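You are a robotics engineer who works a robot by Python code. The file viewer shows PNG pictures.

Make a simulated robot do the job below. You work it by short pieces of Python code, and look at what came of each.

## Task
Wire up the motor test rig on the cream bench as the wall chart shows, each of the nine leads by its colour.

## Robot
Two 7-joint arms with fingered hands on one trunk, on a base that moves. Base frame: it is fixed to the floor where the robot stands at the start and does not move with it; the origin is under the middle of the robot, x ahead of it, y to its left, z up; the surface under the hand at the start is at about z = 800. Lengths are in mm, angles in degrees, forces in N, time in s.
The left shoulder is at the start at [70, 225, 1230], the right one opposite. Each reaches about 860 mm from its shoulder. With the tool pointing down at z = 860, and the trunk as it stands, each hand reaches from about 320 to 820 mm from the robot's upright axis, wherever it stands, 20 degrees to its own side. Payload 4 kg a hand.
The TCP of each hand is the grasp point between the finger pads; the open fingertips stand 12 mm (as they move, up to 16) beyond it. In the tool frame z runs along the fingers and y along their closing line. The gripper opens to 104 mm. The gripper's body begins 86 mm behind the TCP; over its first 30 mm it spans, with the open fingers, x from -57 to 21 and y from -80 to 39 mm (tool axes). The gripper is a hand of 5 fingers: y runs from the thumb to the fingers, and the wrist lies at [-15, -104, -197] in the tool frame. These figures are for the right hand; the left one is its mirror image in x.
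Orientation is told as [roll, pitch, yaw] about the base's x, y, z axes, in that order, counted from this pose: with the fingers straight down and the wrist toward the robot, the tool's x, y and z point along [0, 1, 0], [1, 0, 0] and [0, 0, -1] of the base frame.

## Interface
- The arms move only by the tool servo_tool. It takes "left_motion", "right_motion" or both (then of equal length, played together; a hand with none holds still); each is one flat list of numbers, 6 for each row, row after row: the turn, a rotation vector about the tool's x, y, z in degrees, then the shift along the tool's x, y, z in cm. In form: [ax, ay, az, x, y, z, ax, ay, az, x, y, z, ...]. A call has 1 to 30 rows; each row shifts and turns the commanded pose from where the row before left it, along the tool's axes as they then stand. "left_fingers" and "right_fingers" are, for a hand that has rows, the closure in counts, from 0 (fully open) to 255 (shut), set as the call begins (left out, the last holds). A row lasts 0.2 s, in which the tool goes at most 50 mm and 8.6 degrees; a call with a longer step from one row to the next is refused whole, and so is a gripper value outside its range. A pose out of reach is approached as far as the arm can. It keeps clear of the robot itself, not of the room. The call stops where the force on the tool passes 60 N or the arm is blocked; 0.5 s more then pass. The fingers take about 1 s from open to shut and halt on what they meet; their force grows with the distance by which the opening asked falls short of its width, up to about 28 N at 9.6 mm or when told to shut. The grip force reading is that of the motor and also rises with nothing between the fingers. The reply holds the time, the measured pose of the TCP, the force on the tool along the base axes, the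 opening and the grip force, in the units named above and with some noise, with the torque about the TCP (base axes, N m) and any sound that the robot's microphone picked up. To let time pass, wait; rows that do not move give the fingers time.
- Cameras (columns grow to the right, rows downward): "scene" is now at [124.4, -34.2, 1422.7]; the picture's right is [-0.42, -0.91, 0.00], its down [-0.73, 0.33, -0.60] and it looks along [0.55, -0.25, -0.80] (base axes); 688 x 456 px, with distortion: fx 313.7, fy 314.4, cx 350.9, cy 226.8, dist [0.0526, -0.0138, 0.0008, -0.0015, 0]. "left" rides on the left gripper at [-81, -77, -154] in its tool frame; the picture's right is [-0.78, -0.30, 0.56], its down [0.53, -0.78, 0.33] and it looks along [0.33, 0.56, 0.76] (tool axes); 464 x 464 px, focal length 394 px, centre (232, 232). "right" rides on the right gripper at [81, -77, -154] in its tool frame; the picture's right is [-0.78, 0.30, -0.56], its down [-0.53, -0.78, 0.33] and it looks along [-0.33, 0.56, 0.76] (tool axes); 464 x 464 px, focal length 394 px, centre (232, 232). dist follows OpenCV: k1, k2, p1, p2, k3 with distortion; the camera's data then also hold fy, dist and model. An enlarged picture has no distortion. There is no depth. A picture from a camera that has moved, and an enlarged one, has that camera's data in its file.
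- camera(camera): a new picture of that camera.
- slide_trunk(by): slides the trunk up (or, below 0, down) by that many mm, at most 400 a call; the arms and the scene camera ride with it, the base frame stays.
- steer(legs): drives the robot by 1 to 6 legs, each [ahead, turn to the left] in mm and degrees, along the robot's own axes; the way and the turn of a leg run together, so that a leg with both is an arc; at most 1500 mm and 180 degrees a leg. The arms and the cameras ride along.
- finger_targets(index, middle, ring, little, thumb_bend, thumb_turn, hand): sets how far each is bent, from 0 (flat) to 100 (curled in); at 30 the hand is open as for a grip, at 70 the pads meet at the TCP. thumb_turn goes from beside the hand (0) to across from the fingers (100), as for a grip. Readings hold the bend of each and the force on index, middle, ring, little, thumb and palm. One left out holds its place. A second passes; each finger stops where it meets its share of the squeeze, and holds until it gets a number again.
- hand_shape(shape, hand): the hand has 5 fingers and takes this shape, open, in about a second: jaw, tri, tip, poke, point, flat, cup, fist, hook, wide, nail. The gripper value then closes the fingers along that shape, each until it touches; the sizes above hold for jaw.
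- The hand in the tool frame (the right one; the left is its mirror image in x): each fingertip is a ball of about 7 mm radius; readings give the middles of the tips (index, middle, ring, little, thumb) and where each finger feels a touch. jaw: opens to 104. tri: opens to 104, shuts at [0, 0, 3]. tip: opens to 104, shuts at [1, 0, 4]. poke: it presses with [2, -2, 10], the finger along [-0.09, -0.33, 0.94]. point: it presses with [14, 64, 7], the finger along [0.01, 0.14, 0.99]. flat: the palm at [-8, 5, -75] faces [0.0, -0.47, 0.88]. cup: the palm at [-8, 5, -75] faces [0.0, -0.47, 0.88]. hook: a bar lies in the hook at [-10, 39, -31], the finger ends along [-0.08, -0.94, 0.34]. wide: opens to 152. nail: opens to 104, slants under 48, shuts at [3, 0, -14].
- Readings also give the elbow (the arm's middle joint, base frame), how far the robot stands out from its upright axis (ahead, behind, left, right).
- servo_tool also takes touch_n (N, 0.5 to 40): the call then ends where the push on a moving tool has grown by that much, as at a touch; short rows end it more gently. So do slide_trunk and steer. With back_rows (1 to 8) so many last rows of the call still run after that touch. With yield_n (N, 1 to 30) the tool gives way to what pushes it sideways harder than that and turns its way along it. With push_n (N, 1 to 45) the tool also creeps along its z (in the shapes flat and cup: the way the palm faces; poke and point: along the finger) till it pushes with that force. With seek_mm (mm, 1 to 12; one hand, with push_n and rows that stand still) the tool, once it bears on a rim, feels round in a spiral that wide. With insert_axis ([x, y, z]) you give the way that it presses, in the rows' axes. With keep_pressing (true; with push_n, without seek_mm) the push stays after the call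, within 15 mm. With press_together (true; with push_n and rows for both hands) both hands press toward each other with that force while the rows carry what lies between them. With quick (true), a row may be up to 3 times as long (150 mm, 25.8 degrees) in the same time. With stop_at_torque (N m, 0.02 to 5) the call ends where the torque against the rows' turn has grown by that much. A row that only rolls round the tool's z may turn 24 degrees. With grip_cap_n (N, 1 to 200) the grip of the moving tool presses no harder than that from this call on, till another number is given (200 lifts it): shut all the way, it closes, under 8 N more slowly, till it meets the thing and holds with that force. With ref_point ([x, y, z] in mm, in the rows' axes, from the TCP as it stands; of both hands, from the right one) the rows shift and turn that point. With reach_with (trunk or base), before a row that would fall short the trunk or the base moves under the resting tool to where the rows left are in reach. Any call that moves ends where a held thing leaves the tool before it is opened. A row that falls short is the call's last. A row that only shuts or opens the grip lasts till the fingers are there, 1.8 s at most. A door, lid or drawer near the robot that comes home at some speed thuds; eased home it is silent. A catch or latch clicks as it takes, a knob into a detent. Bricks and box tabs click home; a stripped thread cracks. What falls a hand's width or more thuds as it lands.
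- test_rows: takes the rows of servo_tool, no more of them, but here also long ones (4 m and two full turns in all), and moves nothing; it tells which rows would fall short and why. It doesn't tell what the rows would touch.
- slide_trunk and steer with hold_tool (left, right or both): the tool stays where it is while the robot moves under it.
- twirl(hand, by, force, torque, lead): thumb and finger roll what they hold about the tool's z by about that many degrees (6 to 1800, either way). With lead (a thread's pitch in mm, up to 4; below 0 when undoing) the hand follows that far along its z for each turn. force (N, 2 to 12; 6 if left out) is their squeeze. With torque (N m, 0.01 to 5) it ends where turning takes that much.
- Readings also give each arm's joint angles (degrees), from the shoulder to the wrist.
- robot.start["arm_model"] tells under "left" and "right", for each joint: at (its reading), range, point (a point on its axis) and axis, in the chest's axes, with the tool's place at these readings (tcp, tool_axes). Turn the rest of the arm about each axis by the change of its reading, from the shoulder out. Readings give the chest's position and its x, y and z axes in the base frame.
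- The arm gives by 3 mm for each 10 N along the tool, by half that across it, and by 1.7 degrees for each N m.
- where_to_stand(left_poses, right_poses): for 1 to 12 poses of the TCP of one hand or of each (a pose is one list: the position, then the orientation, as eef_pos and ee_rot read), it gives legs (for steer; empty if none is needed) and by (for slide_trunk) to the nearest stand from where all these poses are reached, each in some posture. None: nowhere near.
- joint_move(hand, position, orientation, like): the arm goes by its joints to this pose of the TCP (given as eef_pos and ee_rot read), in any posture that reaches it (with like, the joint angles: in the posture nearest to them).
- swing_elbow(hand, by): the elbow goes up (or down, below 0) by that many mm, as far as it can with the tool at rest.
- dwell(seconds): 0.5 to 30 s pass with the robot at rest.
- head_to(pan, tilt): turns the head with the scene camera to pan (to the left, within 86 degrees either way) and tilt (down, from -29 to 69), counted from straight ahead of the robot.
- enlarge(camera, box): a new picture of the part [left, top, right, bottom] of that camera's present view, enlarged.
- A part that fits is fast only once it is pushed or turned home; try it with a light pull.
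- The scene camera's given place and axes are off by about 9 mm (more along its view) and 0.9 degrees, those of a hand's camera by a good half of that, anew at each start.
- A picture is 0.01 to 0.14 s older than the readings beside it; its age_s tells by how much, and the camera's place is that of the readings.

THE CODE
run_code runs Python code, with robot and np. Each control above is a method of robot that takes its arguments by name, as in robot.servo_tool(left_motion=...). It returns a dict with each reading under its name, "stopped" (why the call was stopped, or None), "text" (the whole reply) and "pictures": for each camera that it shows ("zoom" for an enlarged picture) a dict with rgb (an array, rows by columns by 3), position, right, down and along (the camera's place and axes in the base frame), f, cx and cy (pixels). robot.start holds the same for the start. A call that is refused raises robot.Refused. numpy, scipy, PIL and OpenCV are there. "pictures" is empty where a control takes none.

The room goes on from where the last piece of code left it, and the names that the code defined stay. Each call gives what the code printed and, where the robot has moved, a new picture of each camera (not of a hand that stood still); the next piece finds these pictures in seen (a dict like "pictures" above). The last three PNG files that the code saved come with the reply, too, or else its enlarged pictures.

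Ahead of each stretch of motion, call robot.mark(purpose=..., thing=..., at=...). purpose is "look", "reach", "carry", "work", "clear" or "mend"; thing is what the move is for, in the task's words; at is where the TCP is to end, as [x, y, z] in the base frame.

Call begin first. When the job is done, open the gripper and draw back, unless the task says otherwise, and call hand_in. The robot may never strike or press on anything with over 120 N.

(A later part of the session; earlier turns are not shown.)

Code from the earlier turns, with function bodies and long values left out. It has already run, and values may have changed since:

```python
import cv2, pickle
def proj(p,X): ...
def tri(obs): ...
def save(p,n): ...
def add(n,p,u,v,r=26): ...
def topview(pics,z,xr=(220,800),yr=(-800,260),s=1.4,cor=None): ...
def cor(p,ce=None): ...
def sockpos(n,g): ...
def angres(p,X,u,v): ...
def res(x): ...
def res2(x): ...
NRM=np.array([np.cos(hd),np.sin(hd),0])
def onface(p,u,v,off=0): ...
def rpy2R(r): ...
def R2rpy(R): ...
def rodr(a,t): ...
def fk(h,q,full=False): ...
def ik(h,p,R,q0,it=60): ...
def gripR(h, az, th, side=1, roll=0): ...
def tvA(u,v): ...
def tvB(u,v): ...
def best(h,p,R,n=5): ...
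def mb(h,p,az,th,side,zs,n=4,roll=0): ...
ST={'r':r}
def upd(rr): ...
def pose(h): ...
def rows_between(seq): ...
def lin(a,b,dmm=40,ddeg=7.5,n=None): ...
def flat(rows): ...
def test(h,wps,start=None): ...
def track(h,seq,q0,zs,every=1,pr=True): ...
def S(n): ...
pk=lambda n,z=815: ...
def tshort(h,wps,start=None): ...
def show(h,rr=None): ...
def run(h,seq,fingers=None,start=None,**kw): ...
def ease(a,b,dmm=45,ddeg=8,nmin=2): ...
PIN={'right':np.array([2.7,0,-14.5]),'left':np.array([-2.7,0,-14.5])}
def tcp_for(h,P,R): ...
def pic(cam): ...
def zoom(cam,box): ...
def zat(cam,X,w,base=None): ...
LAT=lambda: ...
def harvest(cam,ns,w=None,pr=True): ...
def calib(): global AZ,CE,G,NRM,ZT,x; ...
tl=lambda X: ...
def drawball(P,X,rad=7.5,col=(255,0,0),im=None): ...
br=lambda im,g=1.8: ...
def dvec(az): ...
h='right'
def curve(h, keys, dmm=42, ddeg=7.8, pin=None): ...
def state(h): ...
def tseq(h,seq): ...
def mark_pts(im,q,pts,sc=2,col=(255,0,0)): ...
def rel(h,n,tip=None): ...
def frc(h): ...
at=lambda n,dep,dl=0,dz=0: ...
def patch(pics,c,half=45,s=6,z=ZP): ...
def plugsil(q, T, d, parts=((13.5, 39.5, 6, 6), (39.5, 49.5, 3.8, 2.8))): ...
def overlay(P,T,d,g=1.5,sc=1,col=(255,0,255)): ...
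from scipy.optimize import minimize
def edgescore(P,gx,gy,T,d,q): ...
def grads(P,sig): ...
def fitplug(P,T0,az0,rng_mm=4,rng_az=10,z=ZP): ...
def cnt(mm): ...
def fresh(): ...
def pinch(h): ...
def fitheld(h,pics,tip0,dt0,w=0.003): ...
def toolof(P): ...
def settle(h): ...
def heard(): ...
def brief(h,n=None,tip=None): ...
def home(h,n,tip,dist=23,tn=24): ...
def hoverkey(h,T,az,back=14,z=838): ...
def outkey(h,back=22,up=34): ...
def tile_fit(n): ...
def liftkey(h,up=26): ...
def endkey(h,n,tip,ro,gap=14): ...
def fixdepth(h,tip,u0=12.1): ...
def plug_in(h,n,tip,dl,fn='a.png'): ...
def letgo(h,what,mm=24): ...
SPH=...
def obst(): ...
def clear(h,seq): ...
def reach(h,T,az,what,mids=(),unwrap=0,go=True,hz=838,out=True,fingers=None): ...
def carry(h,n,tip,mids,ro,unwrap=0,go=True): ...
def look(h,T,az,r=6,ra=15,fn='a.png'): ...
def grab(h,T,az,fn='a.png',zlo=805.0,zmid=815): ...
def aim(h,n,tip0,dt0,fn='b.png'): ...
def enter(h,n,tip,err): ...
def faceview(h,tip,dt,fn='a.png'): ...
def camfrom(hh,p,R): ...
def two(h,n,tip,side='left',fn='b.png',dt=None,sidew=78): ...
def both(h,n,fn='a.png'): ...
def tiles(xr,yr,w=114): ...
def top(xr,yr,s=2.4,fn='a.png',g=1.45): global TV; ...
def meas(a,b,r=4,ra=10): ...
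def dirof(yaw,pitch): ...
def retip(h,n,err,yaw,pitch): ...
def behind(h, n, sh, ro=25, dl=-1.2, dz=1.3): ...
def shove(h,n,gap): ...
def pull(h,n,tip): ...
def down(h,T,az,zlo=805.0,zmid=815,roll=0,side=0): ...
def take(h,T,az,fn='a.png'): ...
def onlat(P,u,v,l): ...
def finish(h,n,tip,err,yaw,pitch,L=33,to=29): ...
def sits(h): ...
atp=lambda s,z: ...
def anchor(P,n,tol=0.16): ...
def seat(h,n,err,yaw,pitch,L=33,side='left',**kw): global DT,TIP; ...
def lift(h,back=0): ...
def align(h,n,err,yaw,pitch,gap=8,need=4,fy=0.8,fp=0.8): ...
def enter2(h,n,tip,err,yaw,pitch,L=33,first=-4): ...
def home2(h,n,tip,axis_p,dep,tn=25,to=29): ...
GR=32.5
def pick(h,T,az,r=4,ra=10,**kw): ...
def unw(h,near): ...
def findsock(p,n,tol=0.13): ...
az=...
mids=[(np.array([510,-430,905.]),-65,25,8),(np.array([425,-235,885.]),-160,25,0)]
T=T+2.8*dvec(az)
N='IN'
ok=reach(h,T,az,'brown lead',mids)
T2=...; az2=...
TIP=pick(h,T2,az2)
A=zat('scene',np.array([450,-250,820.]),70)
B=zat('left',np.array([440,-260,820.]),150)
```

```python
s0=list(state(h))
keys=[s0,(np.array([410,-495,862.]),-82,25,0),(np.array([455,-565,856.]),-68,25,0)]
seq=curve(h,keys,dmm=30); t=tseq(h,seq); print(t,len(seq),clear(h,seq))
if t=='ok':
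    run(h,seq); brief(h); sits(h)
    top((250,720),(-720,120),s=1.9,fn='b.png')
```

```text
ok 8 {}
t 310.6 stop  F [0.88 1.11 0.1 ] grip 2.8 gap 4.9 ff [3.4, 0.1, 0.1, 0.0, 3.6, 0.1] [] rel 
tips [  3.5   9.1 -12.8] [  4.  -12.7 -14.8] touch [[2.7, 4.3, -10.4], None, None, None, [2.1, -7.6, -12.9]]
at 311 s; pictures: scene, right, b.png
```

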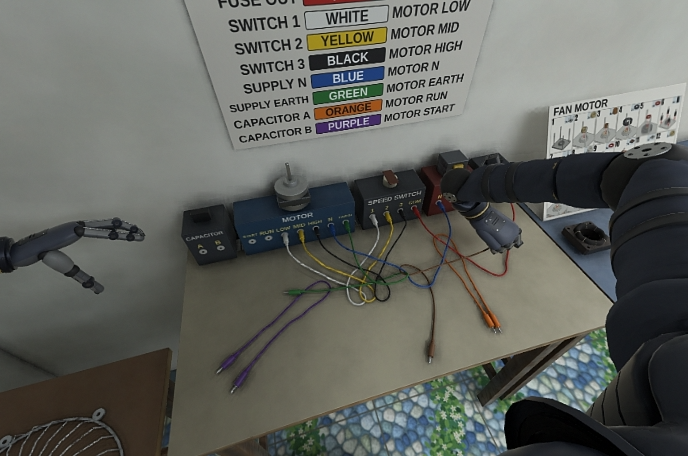

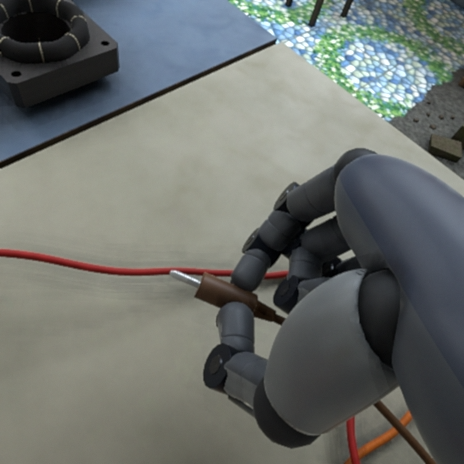

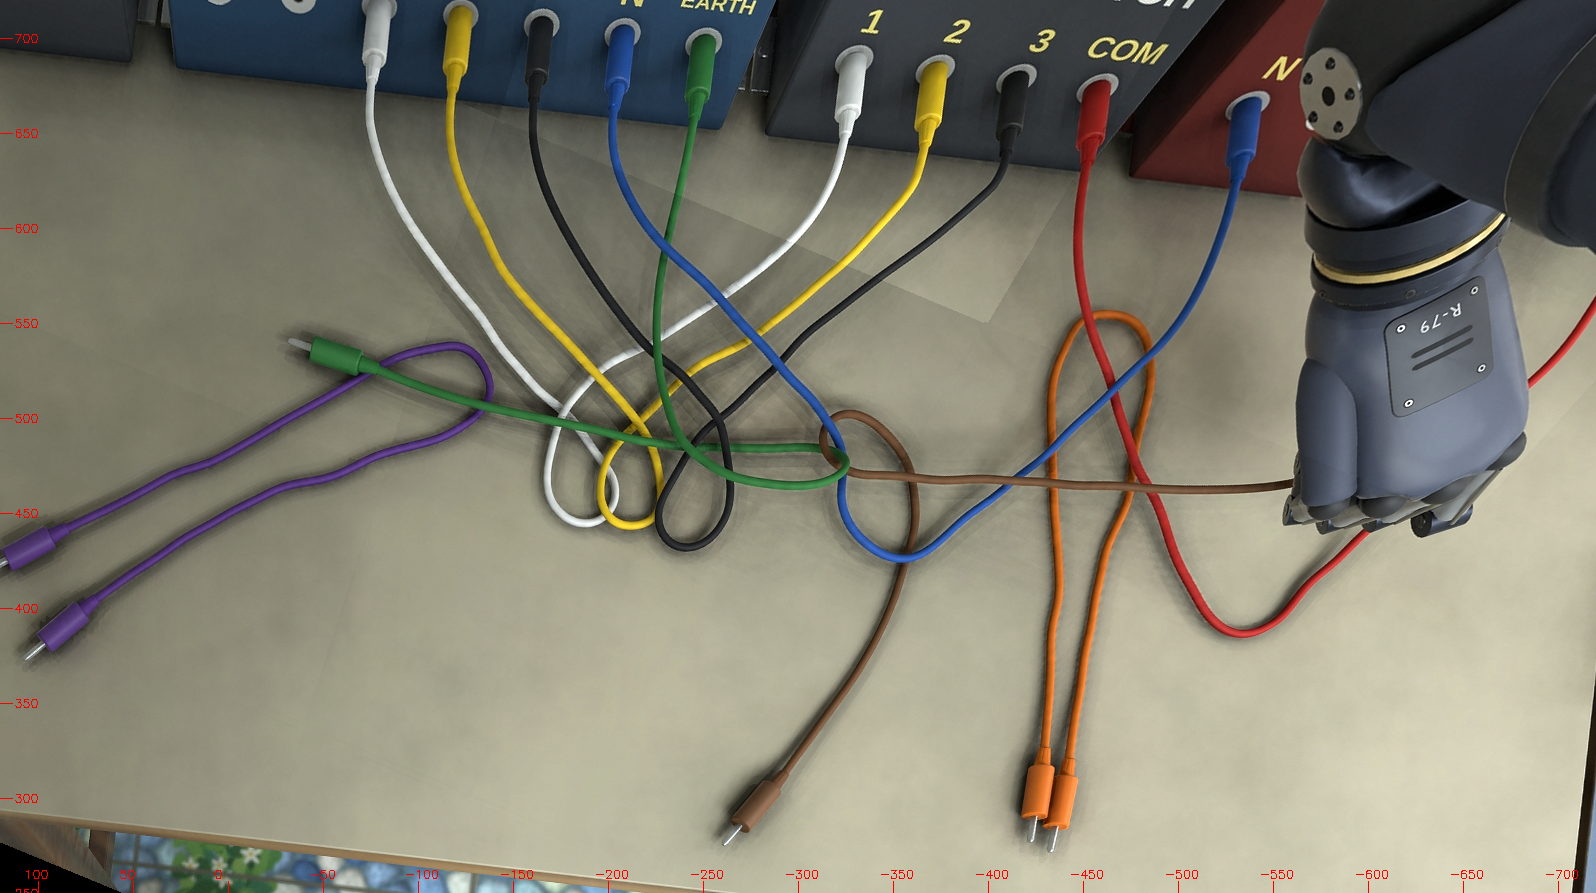

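```python
ok=carry(h,N,TIP,[(np.array([510,-618,868.]),-38,25,-7)],-13)
if ok:
    sits(h); err,yaw,pitch=two(h,N,TIP)
    top((250,720),(-720,120),s=1.9,fn='c.png')
```

```text
test ok 11 {} home {'camera': 9, 'knuckle': 13, 'thumb': 17}
t 313.6 stop  F [-0.45 -0.45 -0.9 ] grip 3.0 gap 5.3 ff [3.2, 0.1, 0.1, 0.0, 3.3, 0.0] [] rel [-16.     0.27  -0.62]
tips [  3.5   9.1 -12.8] [  2.4 -14.1 -15.3] touch [[2.9, 3.9, -10.9], None, None, None, [1.8, -7.5, -13.0]]
tip err [-16.37  -4.01  -2.53] yaw -0.6 pitch 1.5 shift [-0.36 -3.92 -2.66]
at 314 s; pictures: scene, right, b.png, c.png
```

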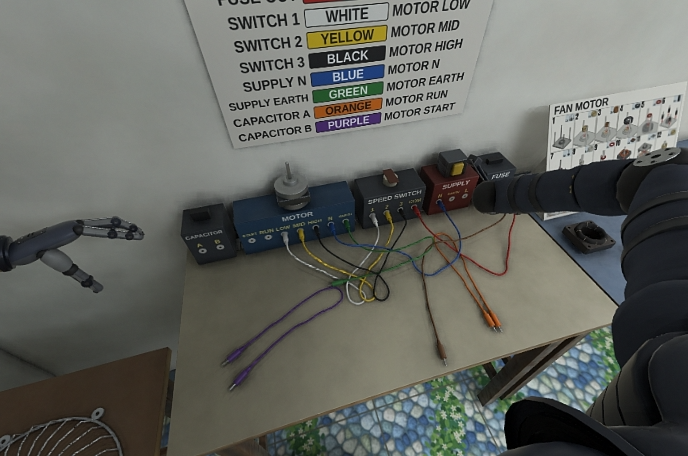

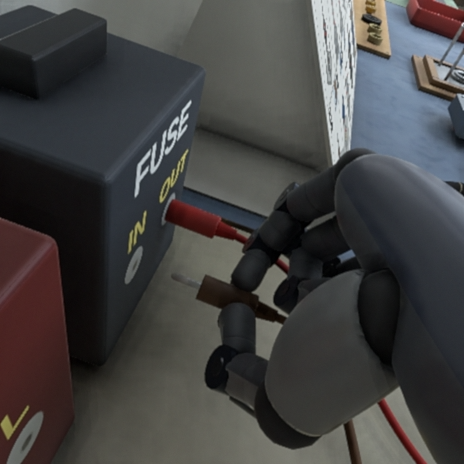

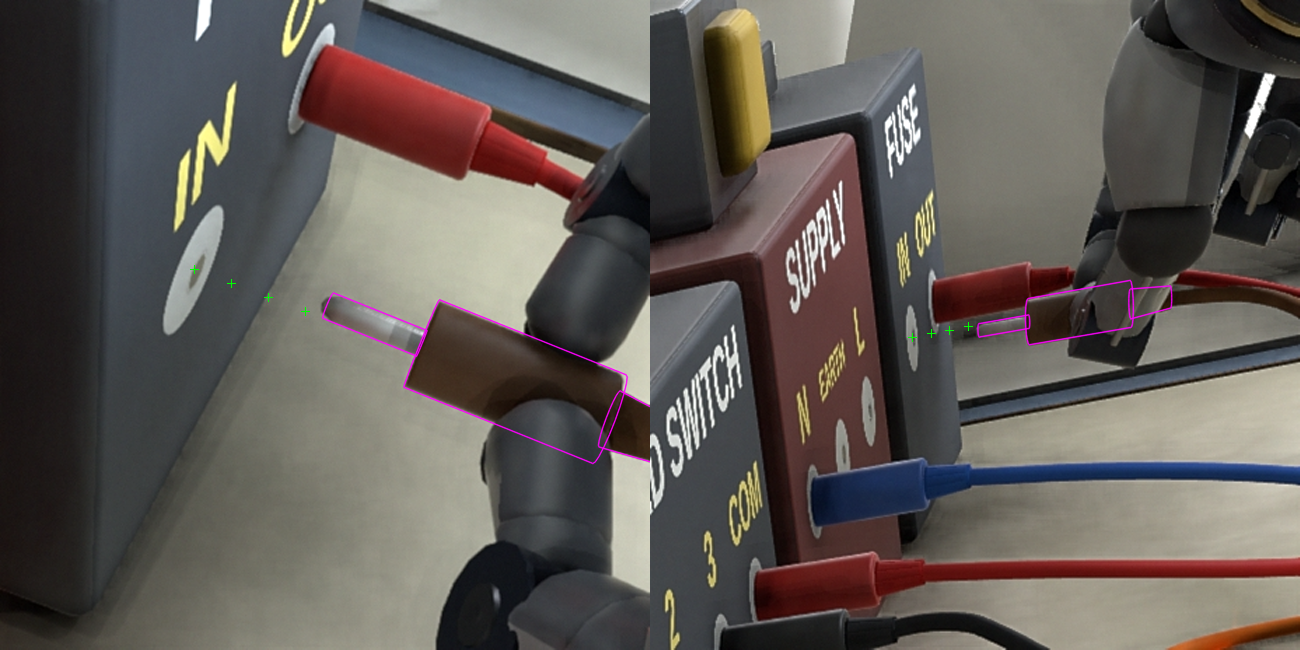

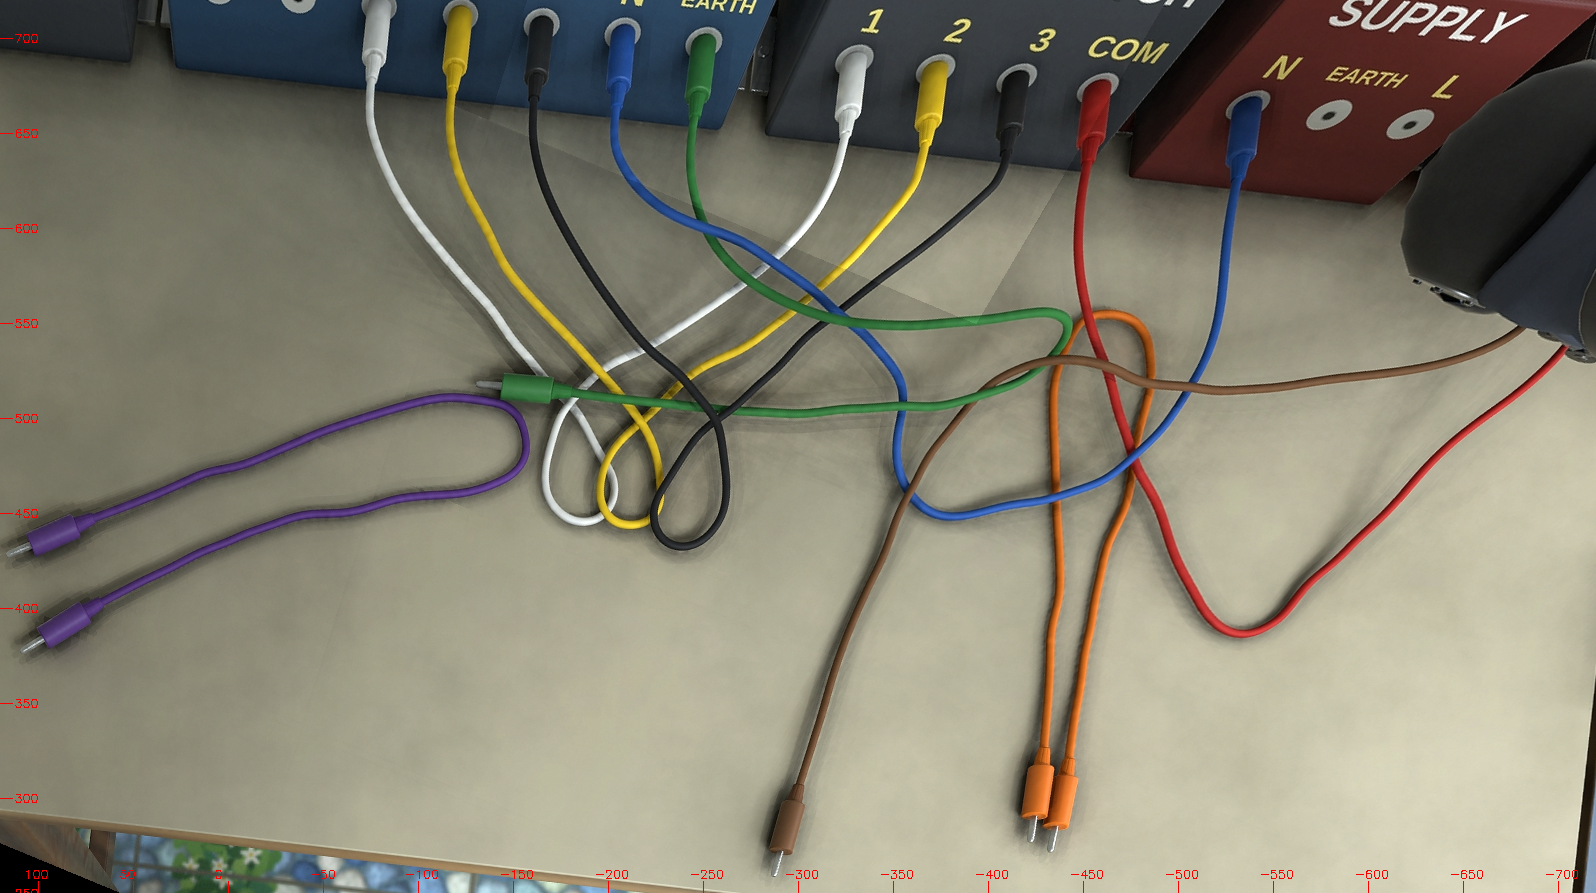

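```python
ok=seat(h,N,err,yaw,pitch,L=33)
print(ok)
```

```text
k 1 left [-0.62  1.52] {'camera': 12, 'knuckle': 15, 'thumb': 18} ok
t 314.7 stop  F [0.31 0.84 0.2 ] grip 3.3 gap 5.3 ff [3.2, 0.0, 0.1, 0.0, 3.2, 0.0] [] rel [-5.89  0.17  0.02]
tip err [-8.69 -0.14 -0.79] yaw -0.3 pitch 1.5 shift [-2.8  -0.51 -0.72]
t 317.2 stop stopped in row 9 (right hand): the force on the tool changed F [-1.87  1.4  -0.3 ] grip 6.3 gap 4.7 ff [5.2, 0.1, 0.0, 0.0, 5.9, 0.0] [] rel [ 6.04 -0.27  1.02]
  depth 3.2
tips [  3.9   8.5 -12.8] [  2.4 -14.1 -15.3] touch [[2.2, 3.9, -8.8], None, None, None, [2.1, -7.3, -11.1]]
t 319.6 stop  F [-23.11   5.8   -1.6 ] grip 28.3 gap 3.7 ff [26.3, 0.1, 0.0, 0.0, 31.4, 0.0] ['heard: snap'] rel [21.17 -0.38  1.36]
t 321.0 stop  F [ 6.55 -0.96 -2.3 ] grip 27.8 gap 1.8 ff [26.6, 0.0, 0.0, 0.0, 26.6, 0.1] [] rel [19.67 -0.45  0.12]
SNAPPED
True
at 321 s; pictures: scene, right, b.png, a.png
```

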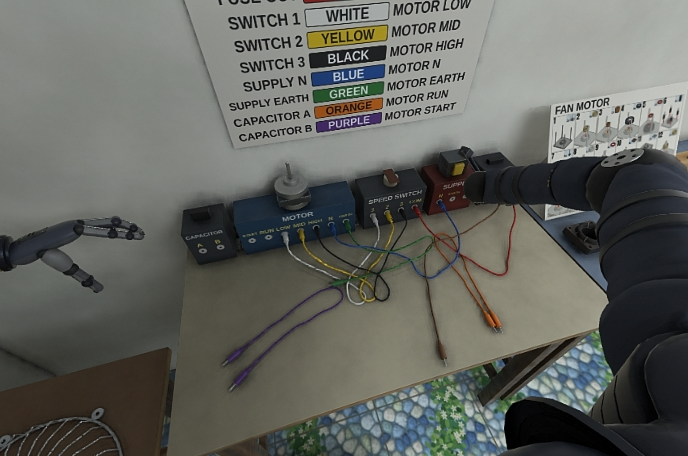

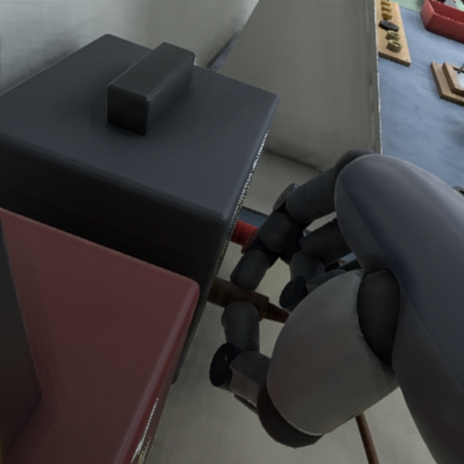

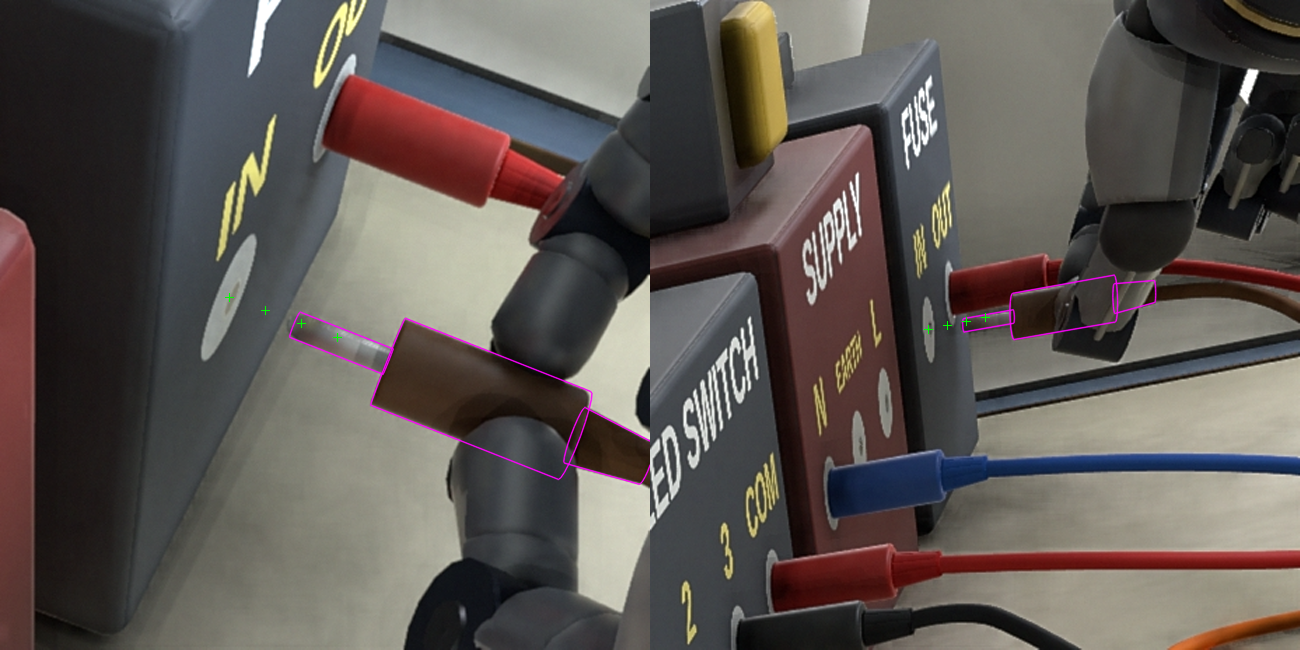

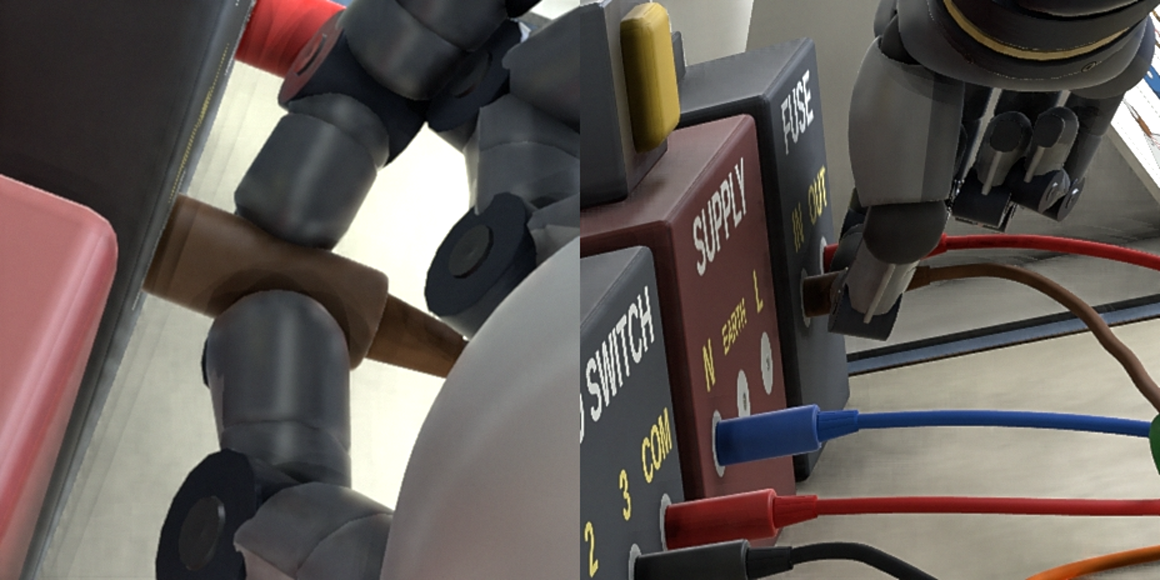

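```python
X=np.array([515,-160,808.])
A=zat('scene',X,62); save(cv2.resize(br(A['rgb'],1.4),None,fx=1.7,fy=1.7),'b.png')
B=zat('left',X,78); save(cv2.resize(br(B['rgb'],1.4),None,fx=1.8,fy=1.8),'c.png')
img=top((400,640),(-460,-40),s=3.6)
```

```text
at 321 s; pictures: b.png, c.png, a.png
```

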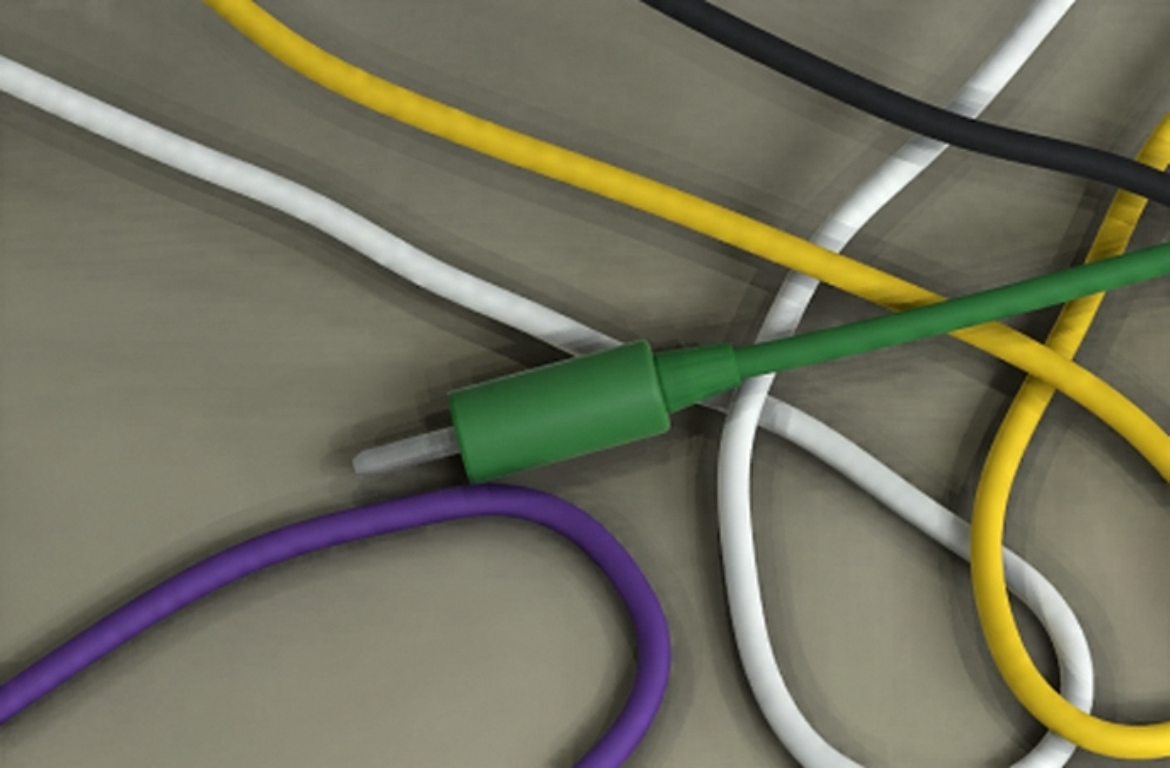

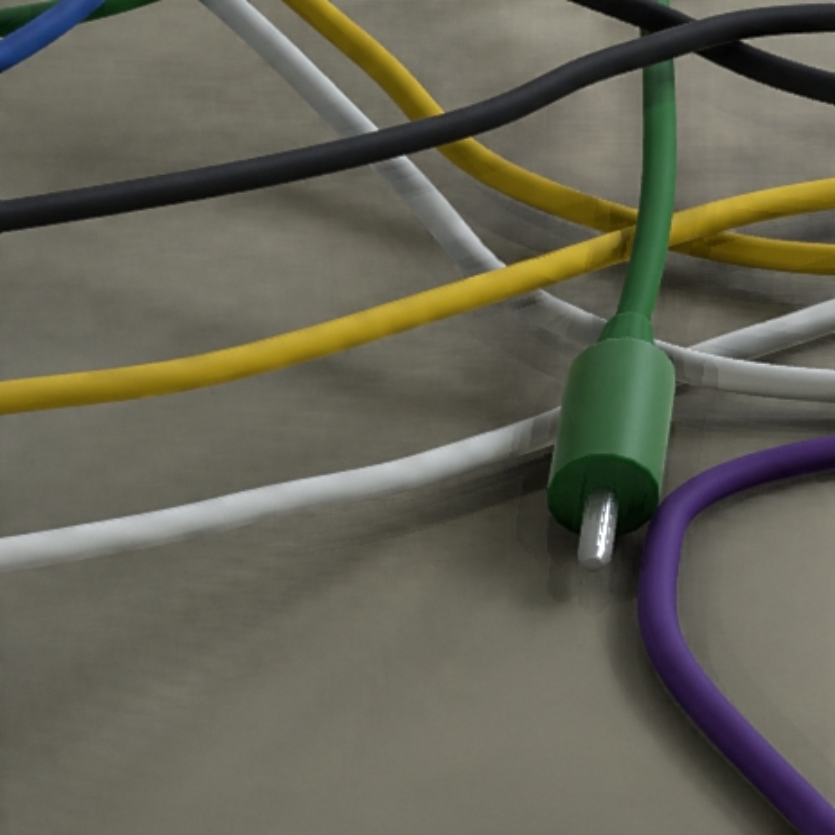

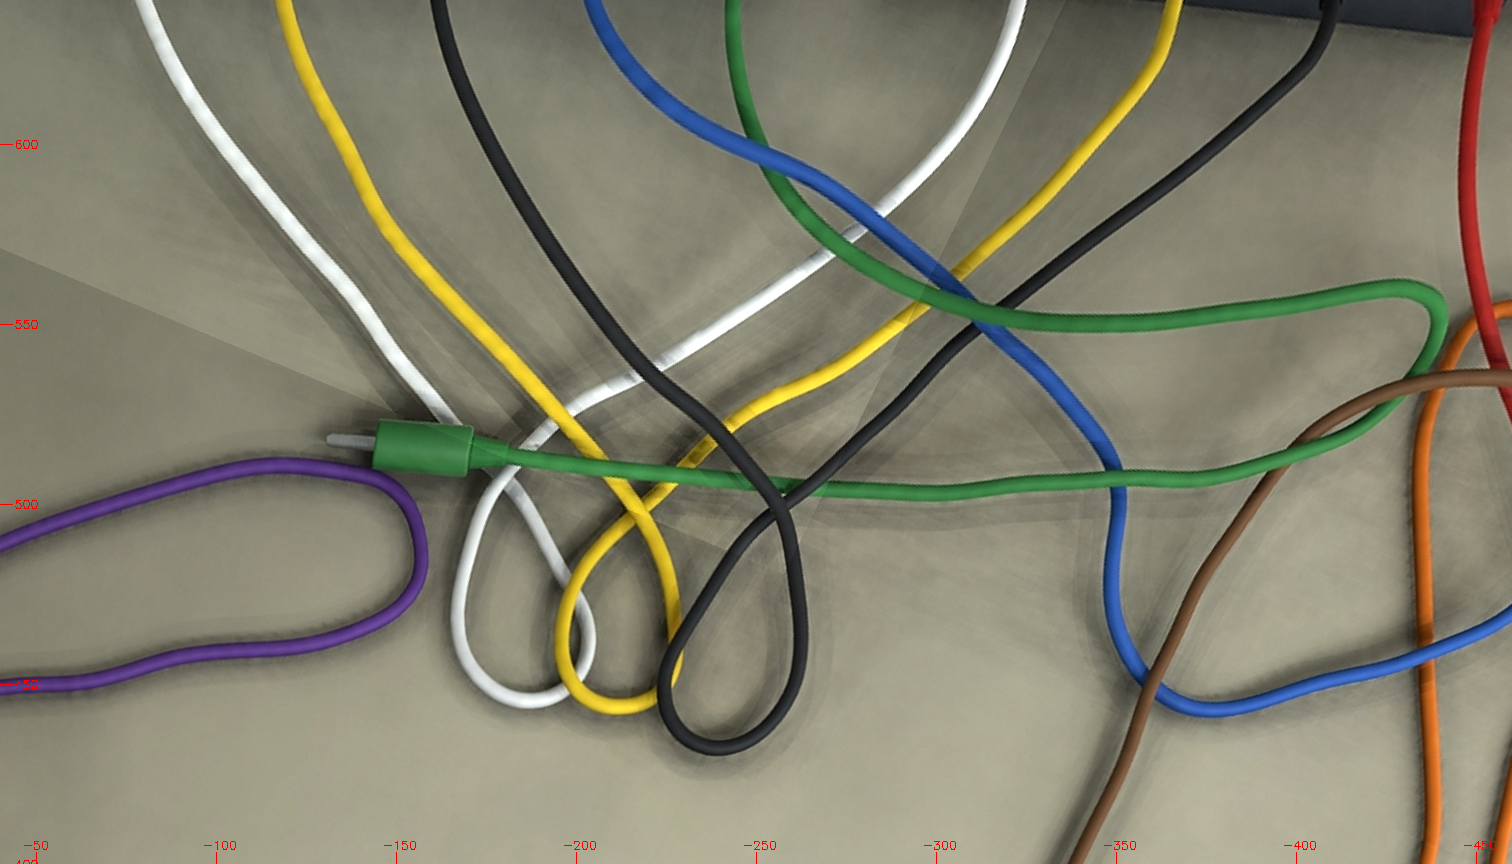

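```python
qa,qb=cor(A),cor(B)
f1=lambda u,v,s:((u+.5)/s-.5,(v+.5)/s-.5)
pts=[]
for a,b in (((353,464),(594,563)),((462,437),(603,492)),((738,363),(632,322))):
    X,e=tri([(qa,*f1(*a,1.7)),(qb,*f1(*b,1.8))]); print(X,e); pts.append(X)
d=pts[0]-pts[2]; print(np.linalg.norm(d)); d/=np.linalg.norm(d); az=np.degrees(np.arctan2(d[1],d[0])); pt=np.degrees(np.arcsin(d[2])); print(az,pt)
T=pts[0].copy()
mids=[(np.array([520,-500,915.]),10,25,0),(np.array([510,-300,905.]),55,22,0)]
reach(h,T,az,'green lead',mids,go=False,hz=845)
```

```text
[ 518.03 -130.62  804.26] [0.0, 0.0]
[ 515.63 -144.39  806.12] [0.3, 0.3]
[ 509.29 -179.23  811.3 ] [0.3, 0.3]
49.88544939926252
79.80301963580075 -8.115595308337136
test ok 17 {}
at 321 s; pictures: scene
```

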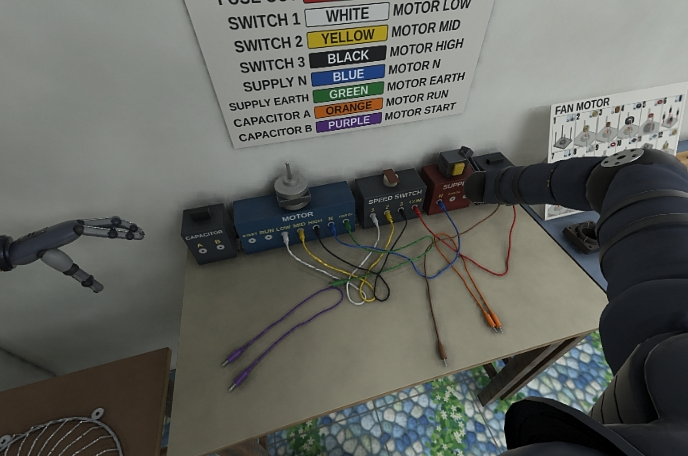

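```python
def d3(az,pt): return np.cos(np.radians(pt))*dvec(az)+np.array([0,0,np.sin(np.radians(pt))])
def fit3(P,T0,az0,pt,rng=4,ra=10):
    q=cor(P); c0=T0-27*d3(az0,pt); ppm=q['f']/((c0-q['position'])@q['along'])
    mk=lambda v:(c0+[v[0],v[1],0]+27*d3(az0+v[2],pt),d3(az0+v[2],pt))
    gx,gy=grads(P,max(1.5,ppm*0.9))
    cand=[(edgescore(P,gx,gy,*mk((a,b,c)),q),a,b,c) for a in np.arange(-rng,rng+.1,2) for b in np.arange(-rng,rng+.1,2) for c in np.arange(-ra,ra+.1,5)]
    v=np.array(max(cand)[1:])
    for sg in (max(1.5,ppm*0.7),1.3):
        gx,gy=grads(P,sg); v=minimize(lambda v:-edgescore(P,gx,gy,*mk(v),q),v,method='Nelder-Mead',options=dict(initial_simplex=v+np.vstack([np.zeros(3),np.diag([.8,.8,2.5])]),xatol=.05,fatol=1e-4)).x
    return mk(v)[0],az0+v[2]
letgo(h,'brown lead',19)
JOB='green lead into SUPPLY EARTH'; N='sE'; TG=18
Pp=T-GR*d3(az,pt)
hk=(Pp-10*dvec(az)+[0,0,32],az,TG,0)
seq=curve(h,[state(h),outkey(h)]+mids+[hk]); fin=tcp_for(h,Pp+[0,0,2],gripR(h,az,TG)); t=tseq(h,seq+[fin]); print(t,clear(h,seq[2:]))
if t=='ok':
    robot.mark(purpose='reach',thing='green lead',at=fin[0].round(1).tolist()); run(h,seq,fingers=cnt(22)); brief(h)
    A=zat(h,T-25*dvec(az),190); T2,az2=fit3(A,T,az,pt); print(T2,az2,T2-T); save(overlay(A,T2,d3(az2,pt),1.5,1.5),'a.png')
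    B=zat('left',T-25*dvec(az)+[0,0,15],100); save(overlay(B,T2,d3(az2,pt),1.5,1.5),'b.png')
```

```text
ok {}
t 327.7 stop  F [ 0.81  0.8  -0.2 ] grip 0.0 gap 21.6 ff [0.0, 0.0, 0.1, 0.1, 0.0, 0.1] [] rel 
[ 518.07 -130.46  804.26] 80.07309732097731 [0.04 0.17 0.  ]
at 328 s; pictures: scene, right, a.png, b.png
```

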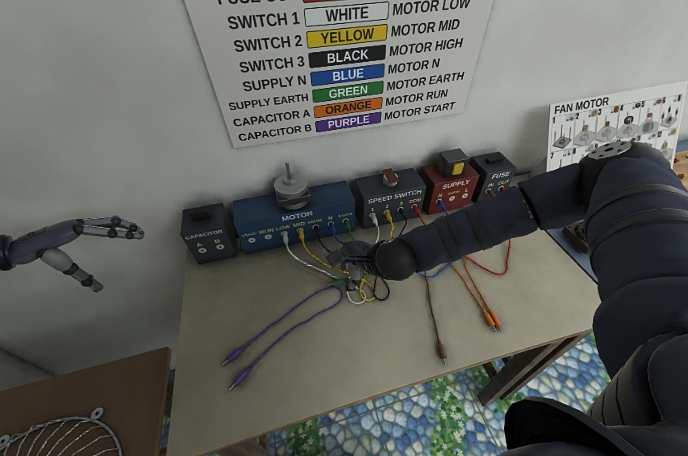

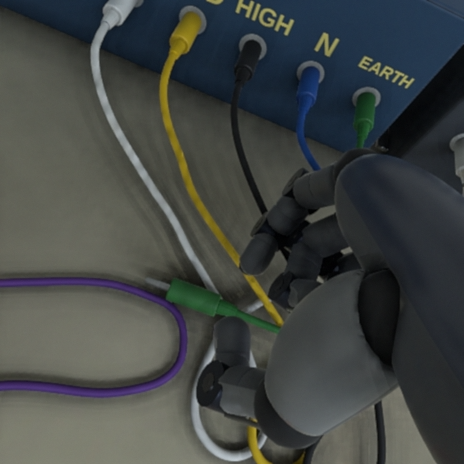

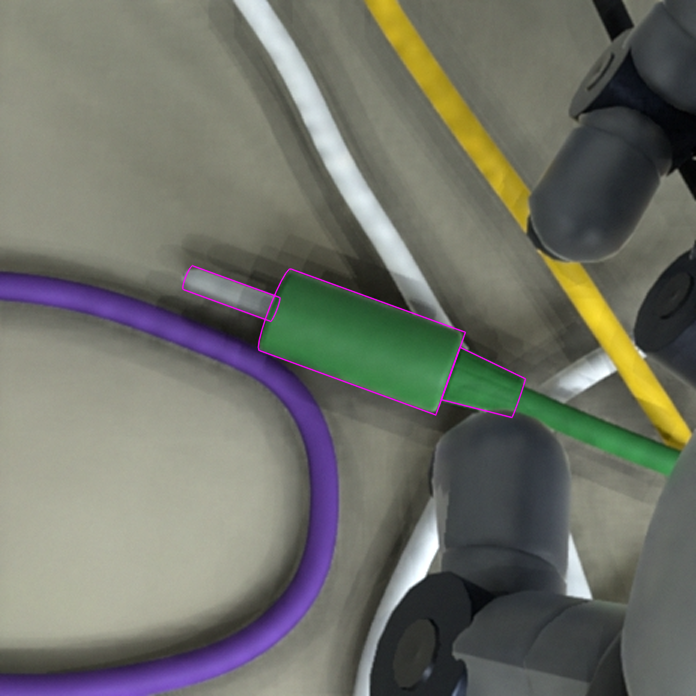

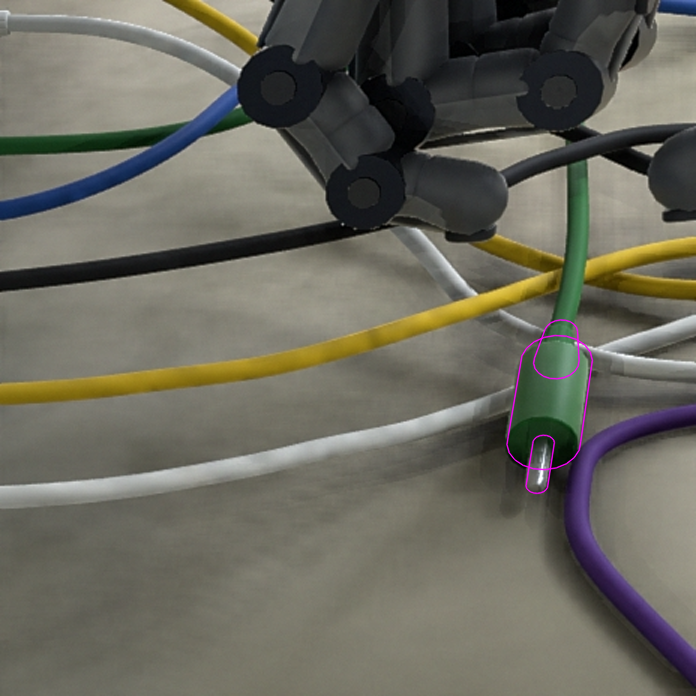

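```python
Pp=T2-GR*d3(az2,pt); Rg=gripR(h,az2,TG); p,R=pose(h)
a=tcp_for(h,Pp+[0,0,11],Rg); b=tcp_for(h,Pp+[0,0,1.2],Rg)
run(h,lin((p,R),a,10,4)); run(h,lin(a,b,2.5),start=a,touch_n=2.5); brief(h)
p,R=pose(h); z=[(p+R@np.array(ST['r'][h+'_fingertips'][i]))[2] for i in (0,4)]; print(p+R@PIN[h],Pp,z)
if abs(np.mean(z)-Pp[2]-1.5)<2.2:
    upd(robot.servo_tool(right_motion=[0]*12,right_fingers=255,grip_cap_n=5)); brief(h); sits(h)
p,R=pose(h); A=zat(h,p+R@PIN[h],190); T3,az3=fit3(A,T2,az2,pt); save(overlay(A,T3,d3(az3,pt),1.5,1.5),'a.png')
B=zat('left',T2-25*dvec(az)+[0,0,10],78); save(overlay(B,T3,d3(az3,pt),1.5,1.5),'b.png')
p,R=toolof(A); print('tip in hand',R.T@(T3-p),R.T@d3(az3,pt))
```

```text
t 330.2 stop  F [ 1.12 -0.07  1.2 ] grip 0.2 gap 21.9 ff [0.0, 0.0, 0.0, 0.0, 0.0, 0.0] [] rel 
[ 512.5  -161.95  810.49] [ 512.53 -162.15  808.85] [np.float64(810.3744361829908), np.float64(811.8879959781324)]
t 331.2 stop  F [1.27 1.25 1.3 ] grip 3.2 gap 7.9 ff [1.6, 0.0, 0.1, 0.0, 2.0, 0.0] [] rel 
tips [  2.6  10.6 -12.3] [  2.1 -13.1 -14.9] touch [[2.9, 4.7, -12.5], None, None, None, [2.1, -7.1, -12.5]]
tip in hand [30.82 -2.75  3.29] [ 0.89 -0.04  0.45]
at 331 s; pictures: scene, right, a.png, b.png
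```

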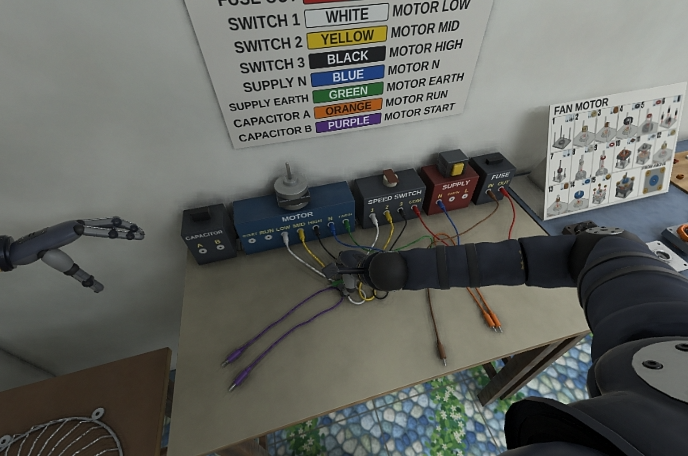

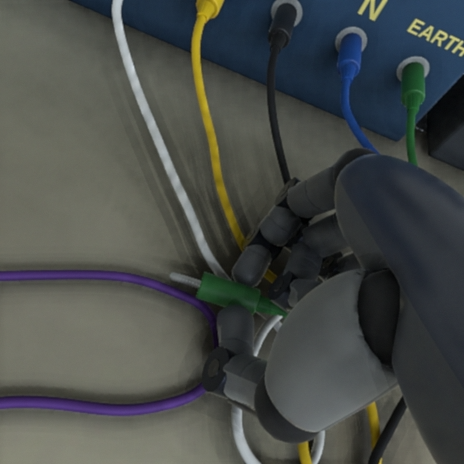

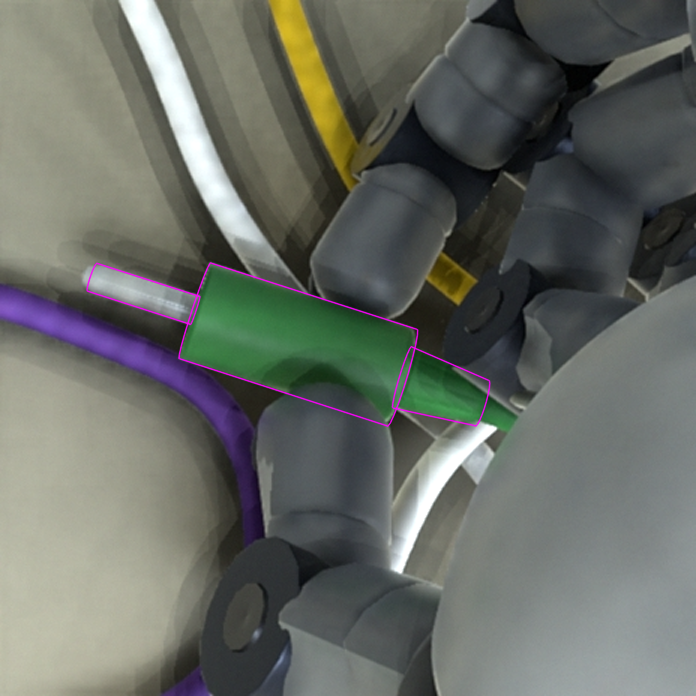

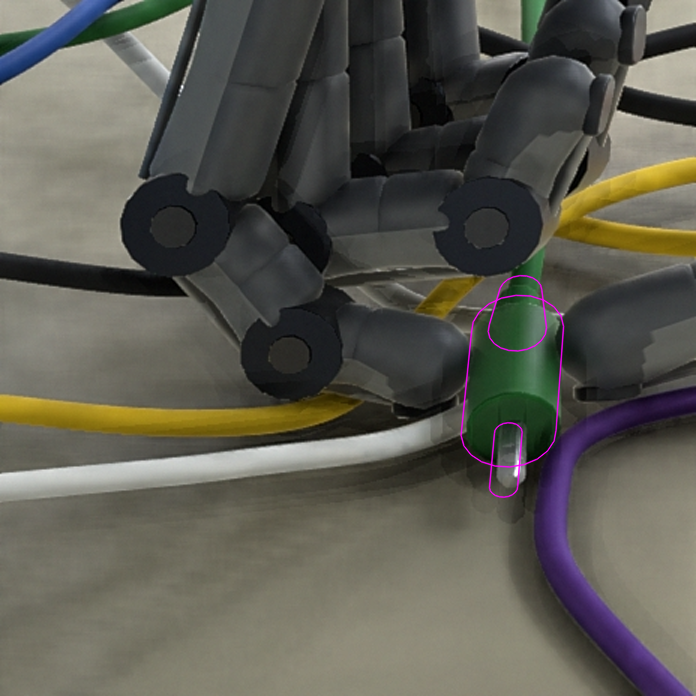

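```python
TIP=fixdepth(h,R.T@(T3-p))
robot.mark(purpose='carry',thing=JOB,at=(S(N)-NRM*10-[0,0,12]).round(1).tolist()); lift(h)
if sits(h):
    s0=list(state(h)); s0[2]=TG; print(s0)
    keys=[s0,(np.array([515,-205,866.]),62,22,0),(np.array([505,-310,888.]),12,25,3),(np.array([510,-400,888.]),-18,25,8)]
    seq=curve(h,keys,dmm=36); t=tseq(h,seq); print(t,len(seq),clear(h,seq))
    if t=='ok':
        run(h,seq); brief(h); sits(h)
        top((250,720),(-720,120),s=1.9,fn='b.png')
```

```text
t 332.3 stop  F [-0.45 -0.45  0.3 ] grip 6.6 gap 6.2 ff [5.9, 0.0, 0.1, 0.0, 6.2, 0.0] [] rel 
tips [  4.2   9.3 -13.8] [  2.  -13.3 -16. ] touch [[3.0, 3.7, -12.9], None, None, None, [1.9, -7.1, -15.1]]
[array([ 512.01, -163.22,  826.79]), np.float64(79.77756645228892), 18, np.float64(-0.2010449250602158)]
ok 15 {}
t 335.7 stop  F [ 0.2   0.93 -0.2 ] grip 7.2 gap 6.0 ff [6.1, 0.0, 0.0, 0.1, 6.4, 0.0] [] rel 
tips [  4.2   9.3 -13.8] [  2.  -13.3 -16. ] touch [[2.6, 4.3, -13.3], None, None, None, [1.8, -7.2, -14.0]]
at 336 s; pictures: scene, right, b.png
```

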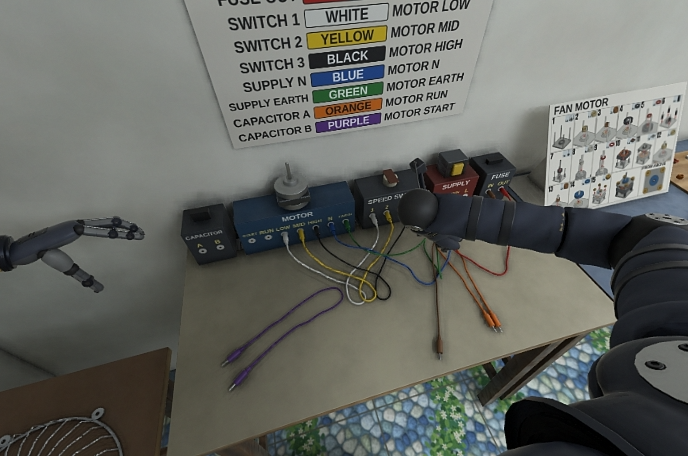

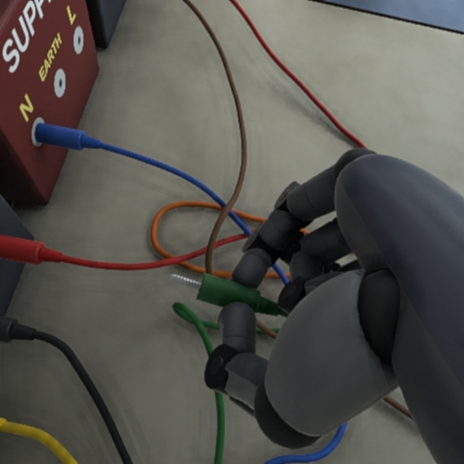

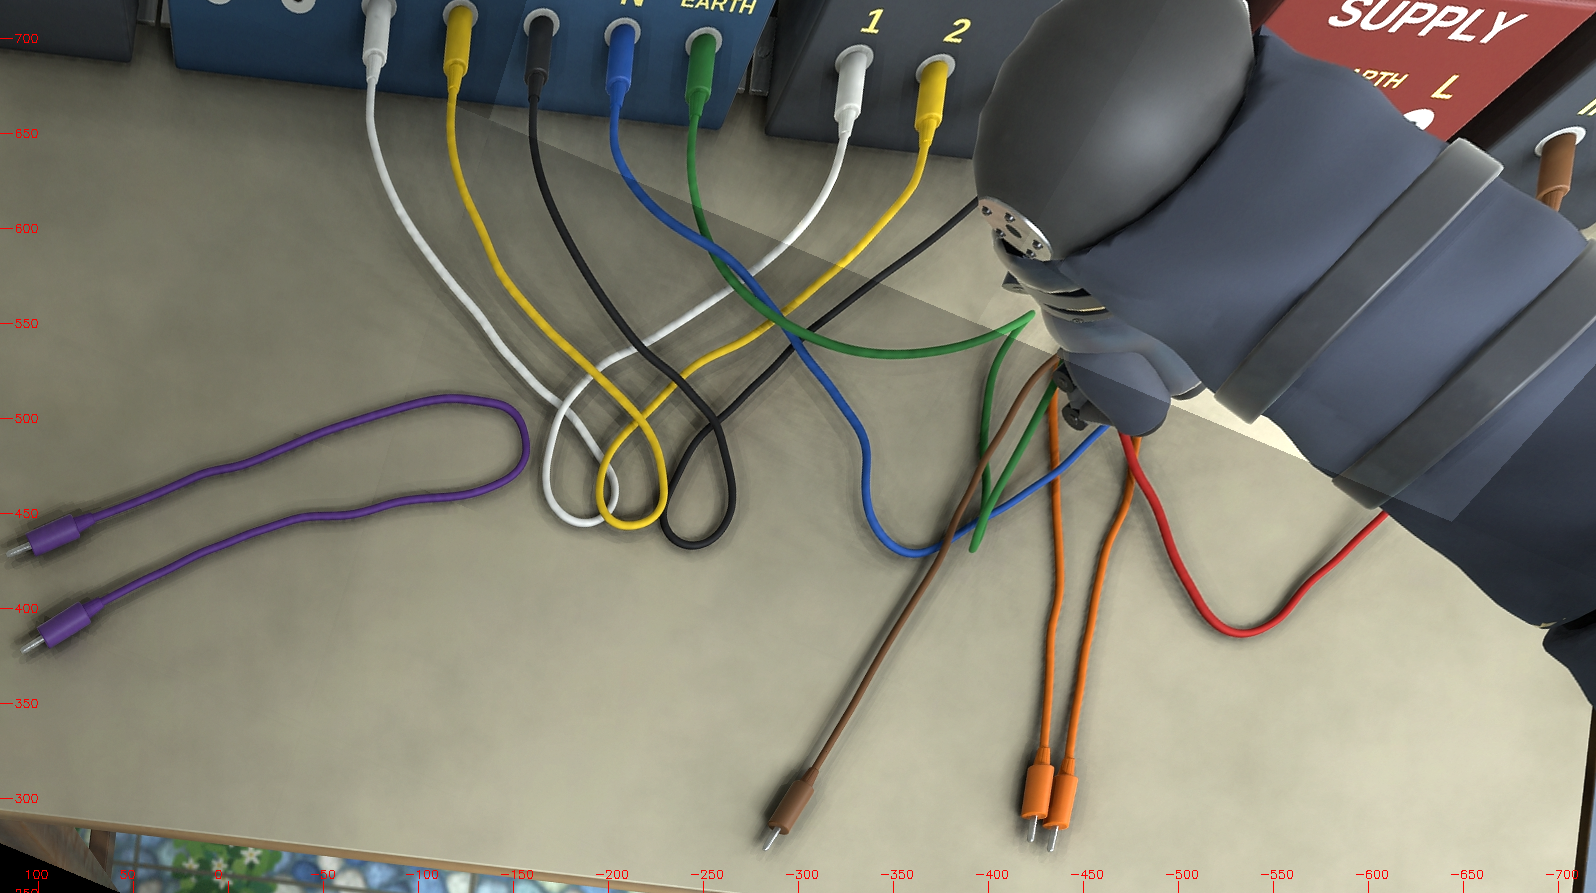

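```python
ok=carry(h,N,TIP,[(np.array([535,-495,878.]),-15,25,19)],25)
if ok:
    sits(h); err,yaw,pitch=two(h,N,TIP)
```

```text
test ok 6 {} home {'knuckle': 13, 'thumb': 16}
t 337.4 stop  F [0.46 1.26 0.  ] grip 7.0 gap 6.4 ff [6.0, 0.1, 0.1, 0.1, 6.2, 0.0] [] rel [-11.97  -0.39   2.54]
tips [  4.2   9.3 -13.8] [  2.  -13.3 -16. ] touch [[2.3, 3.4, -12.4], None, None, None, [2.0, -7.2, -14.1]]
tip err [-14.39   0.24   4.21] yaw -0.2 pitch 6.4 shift [-2.23  0.83 -1.58]
at 337 s; pictures: scene, right, b.png
```

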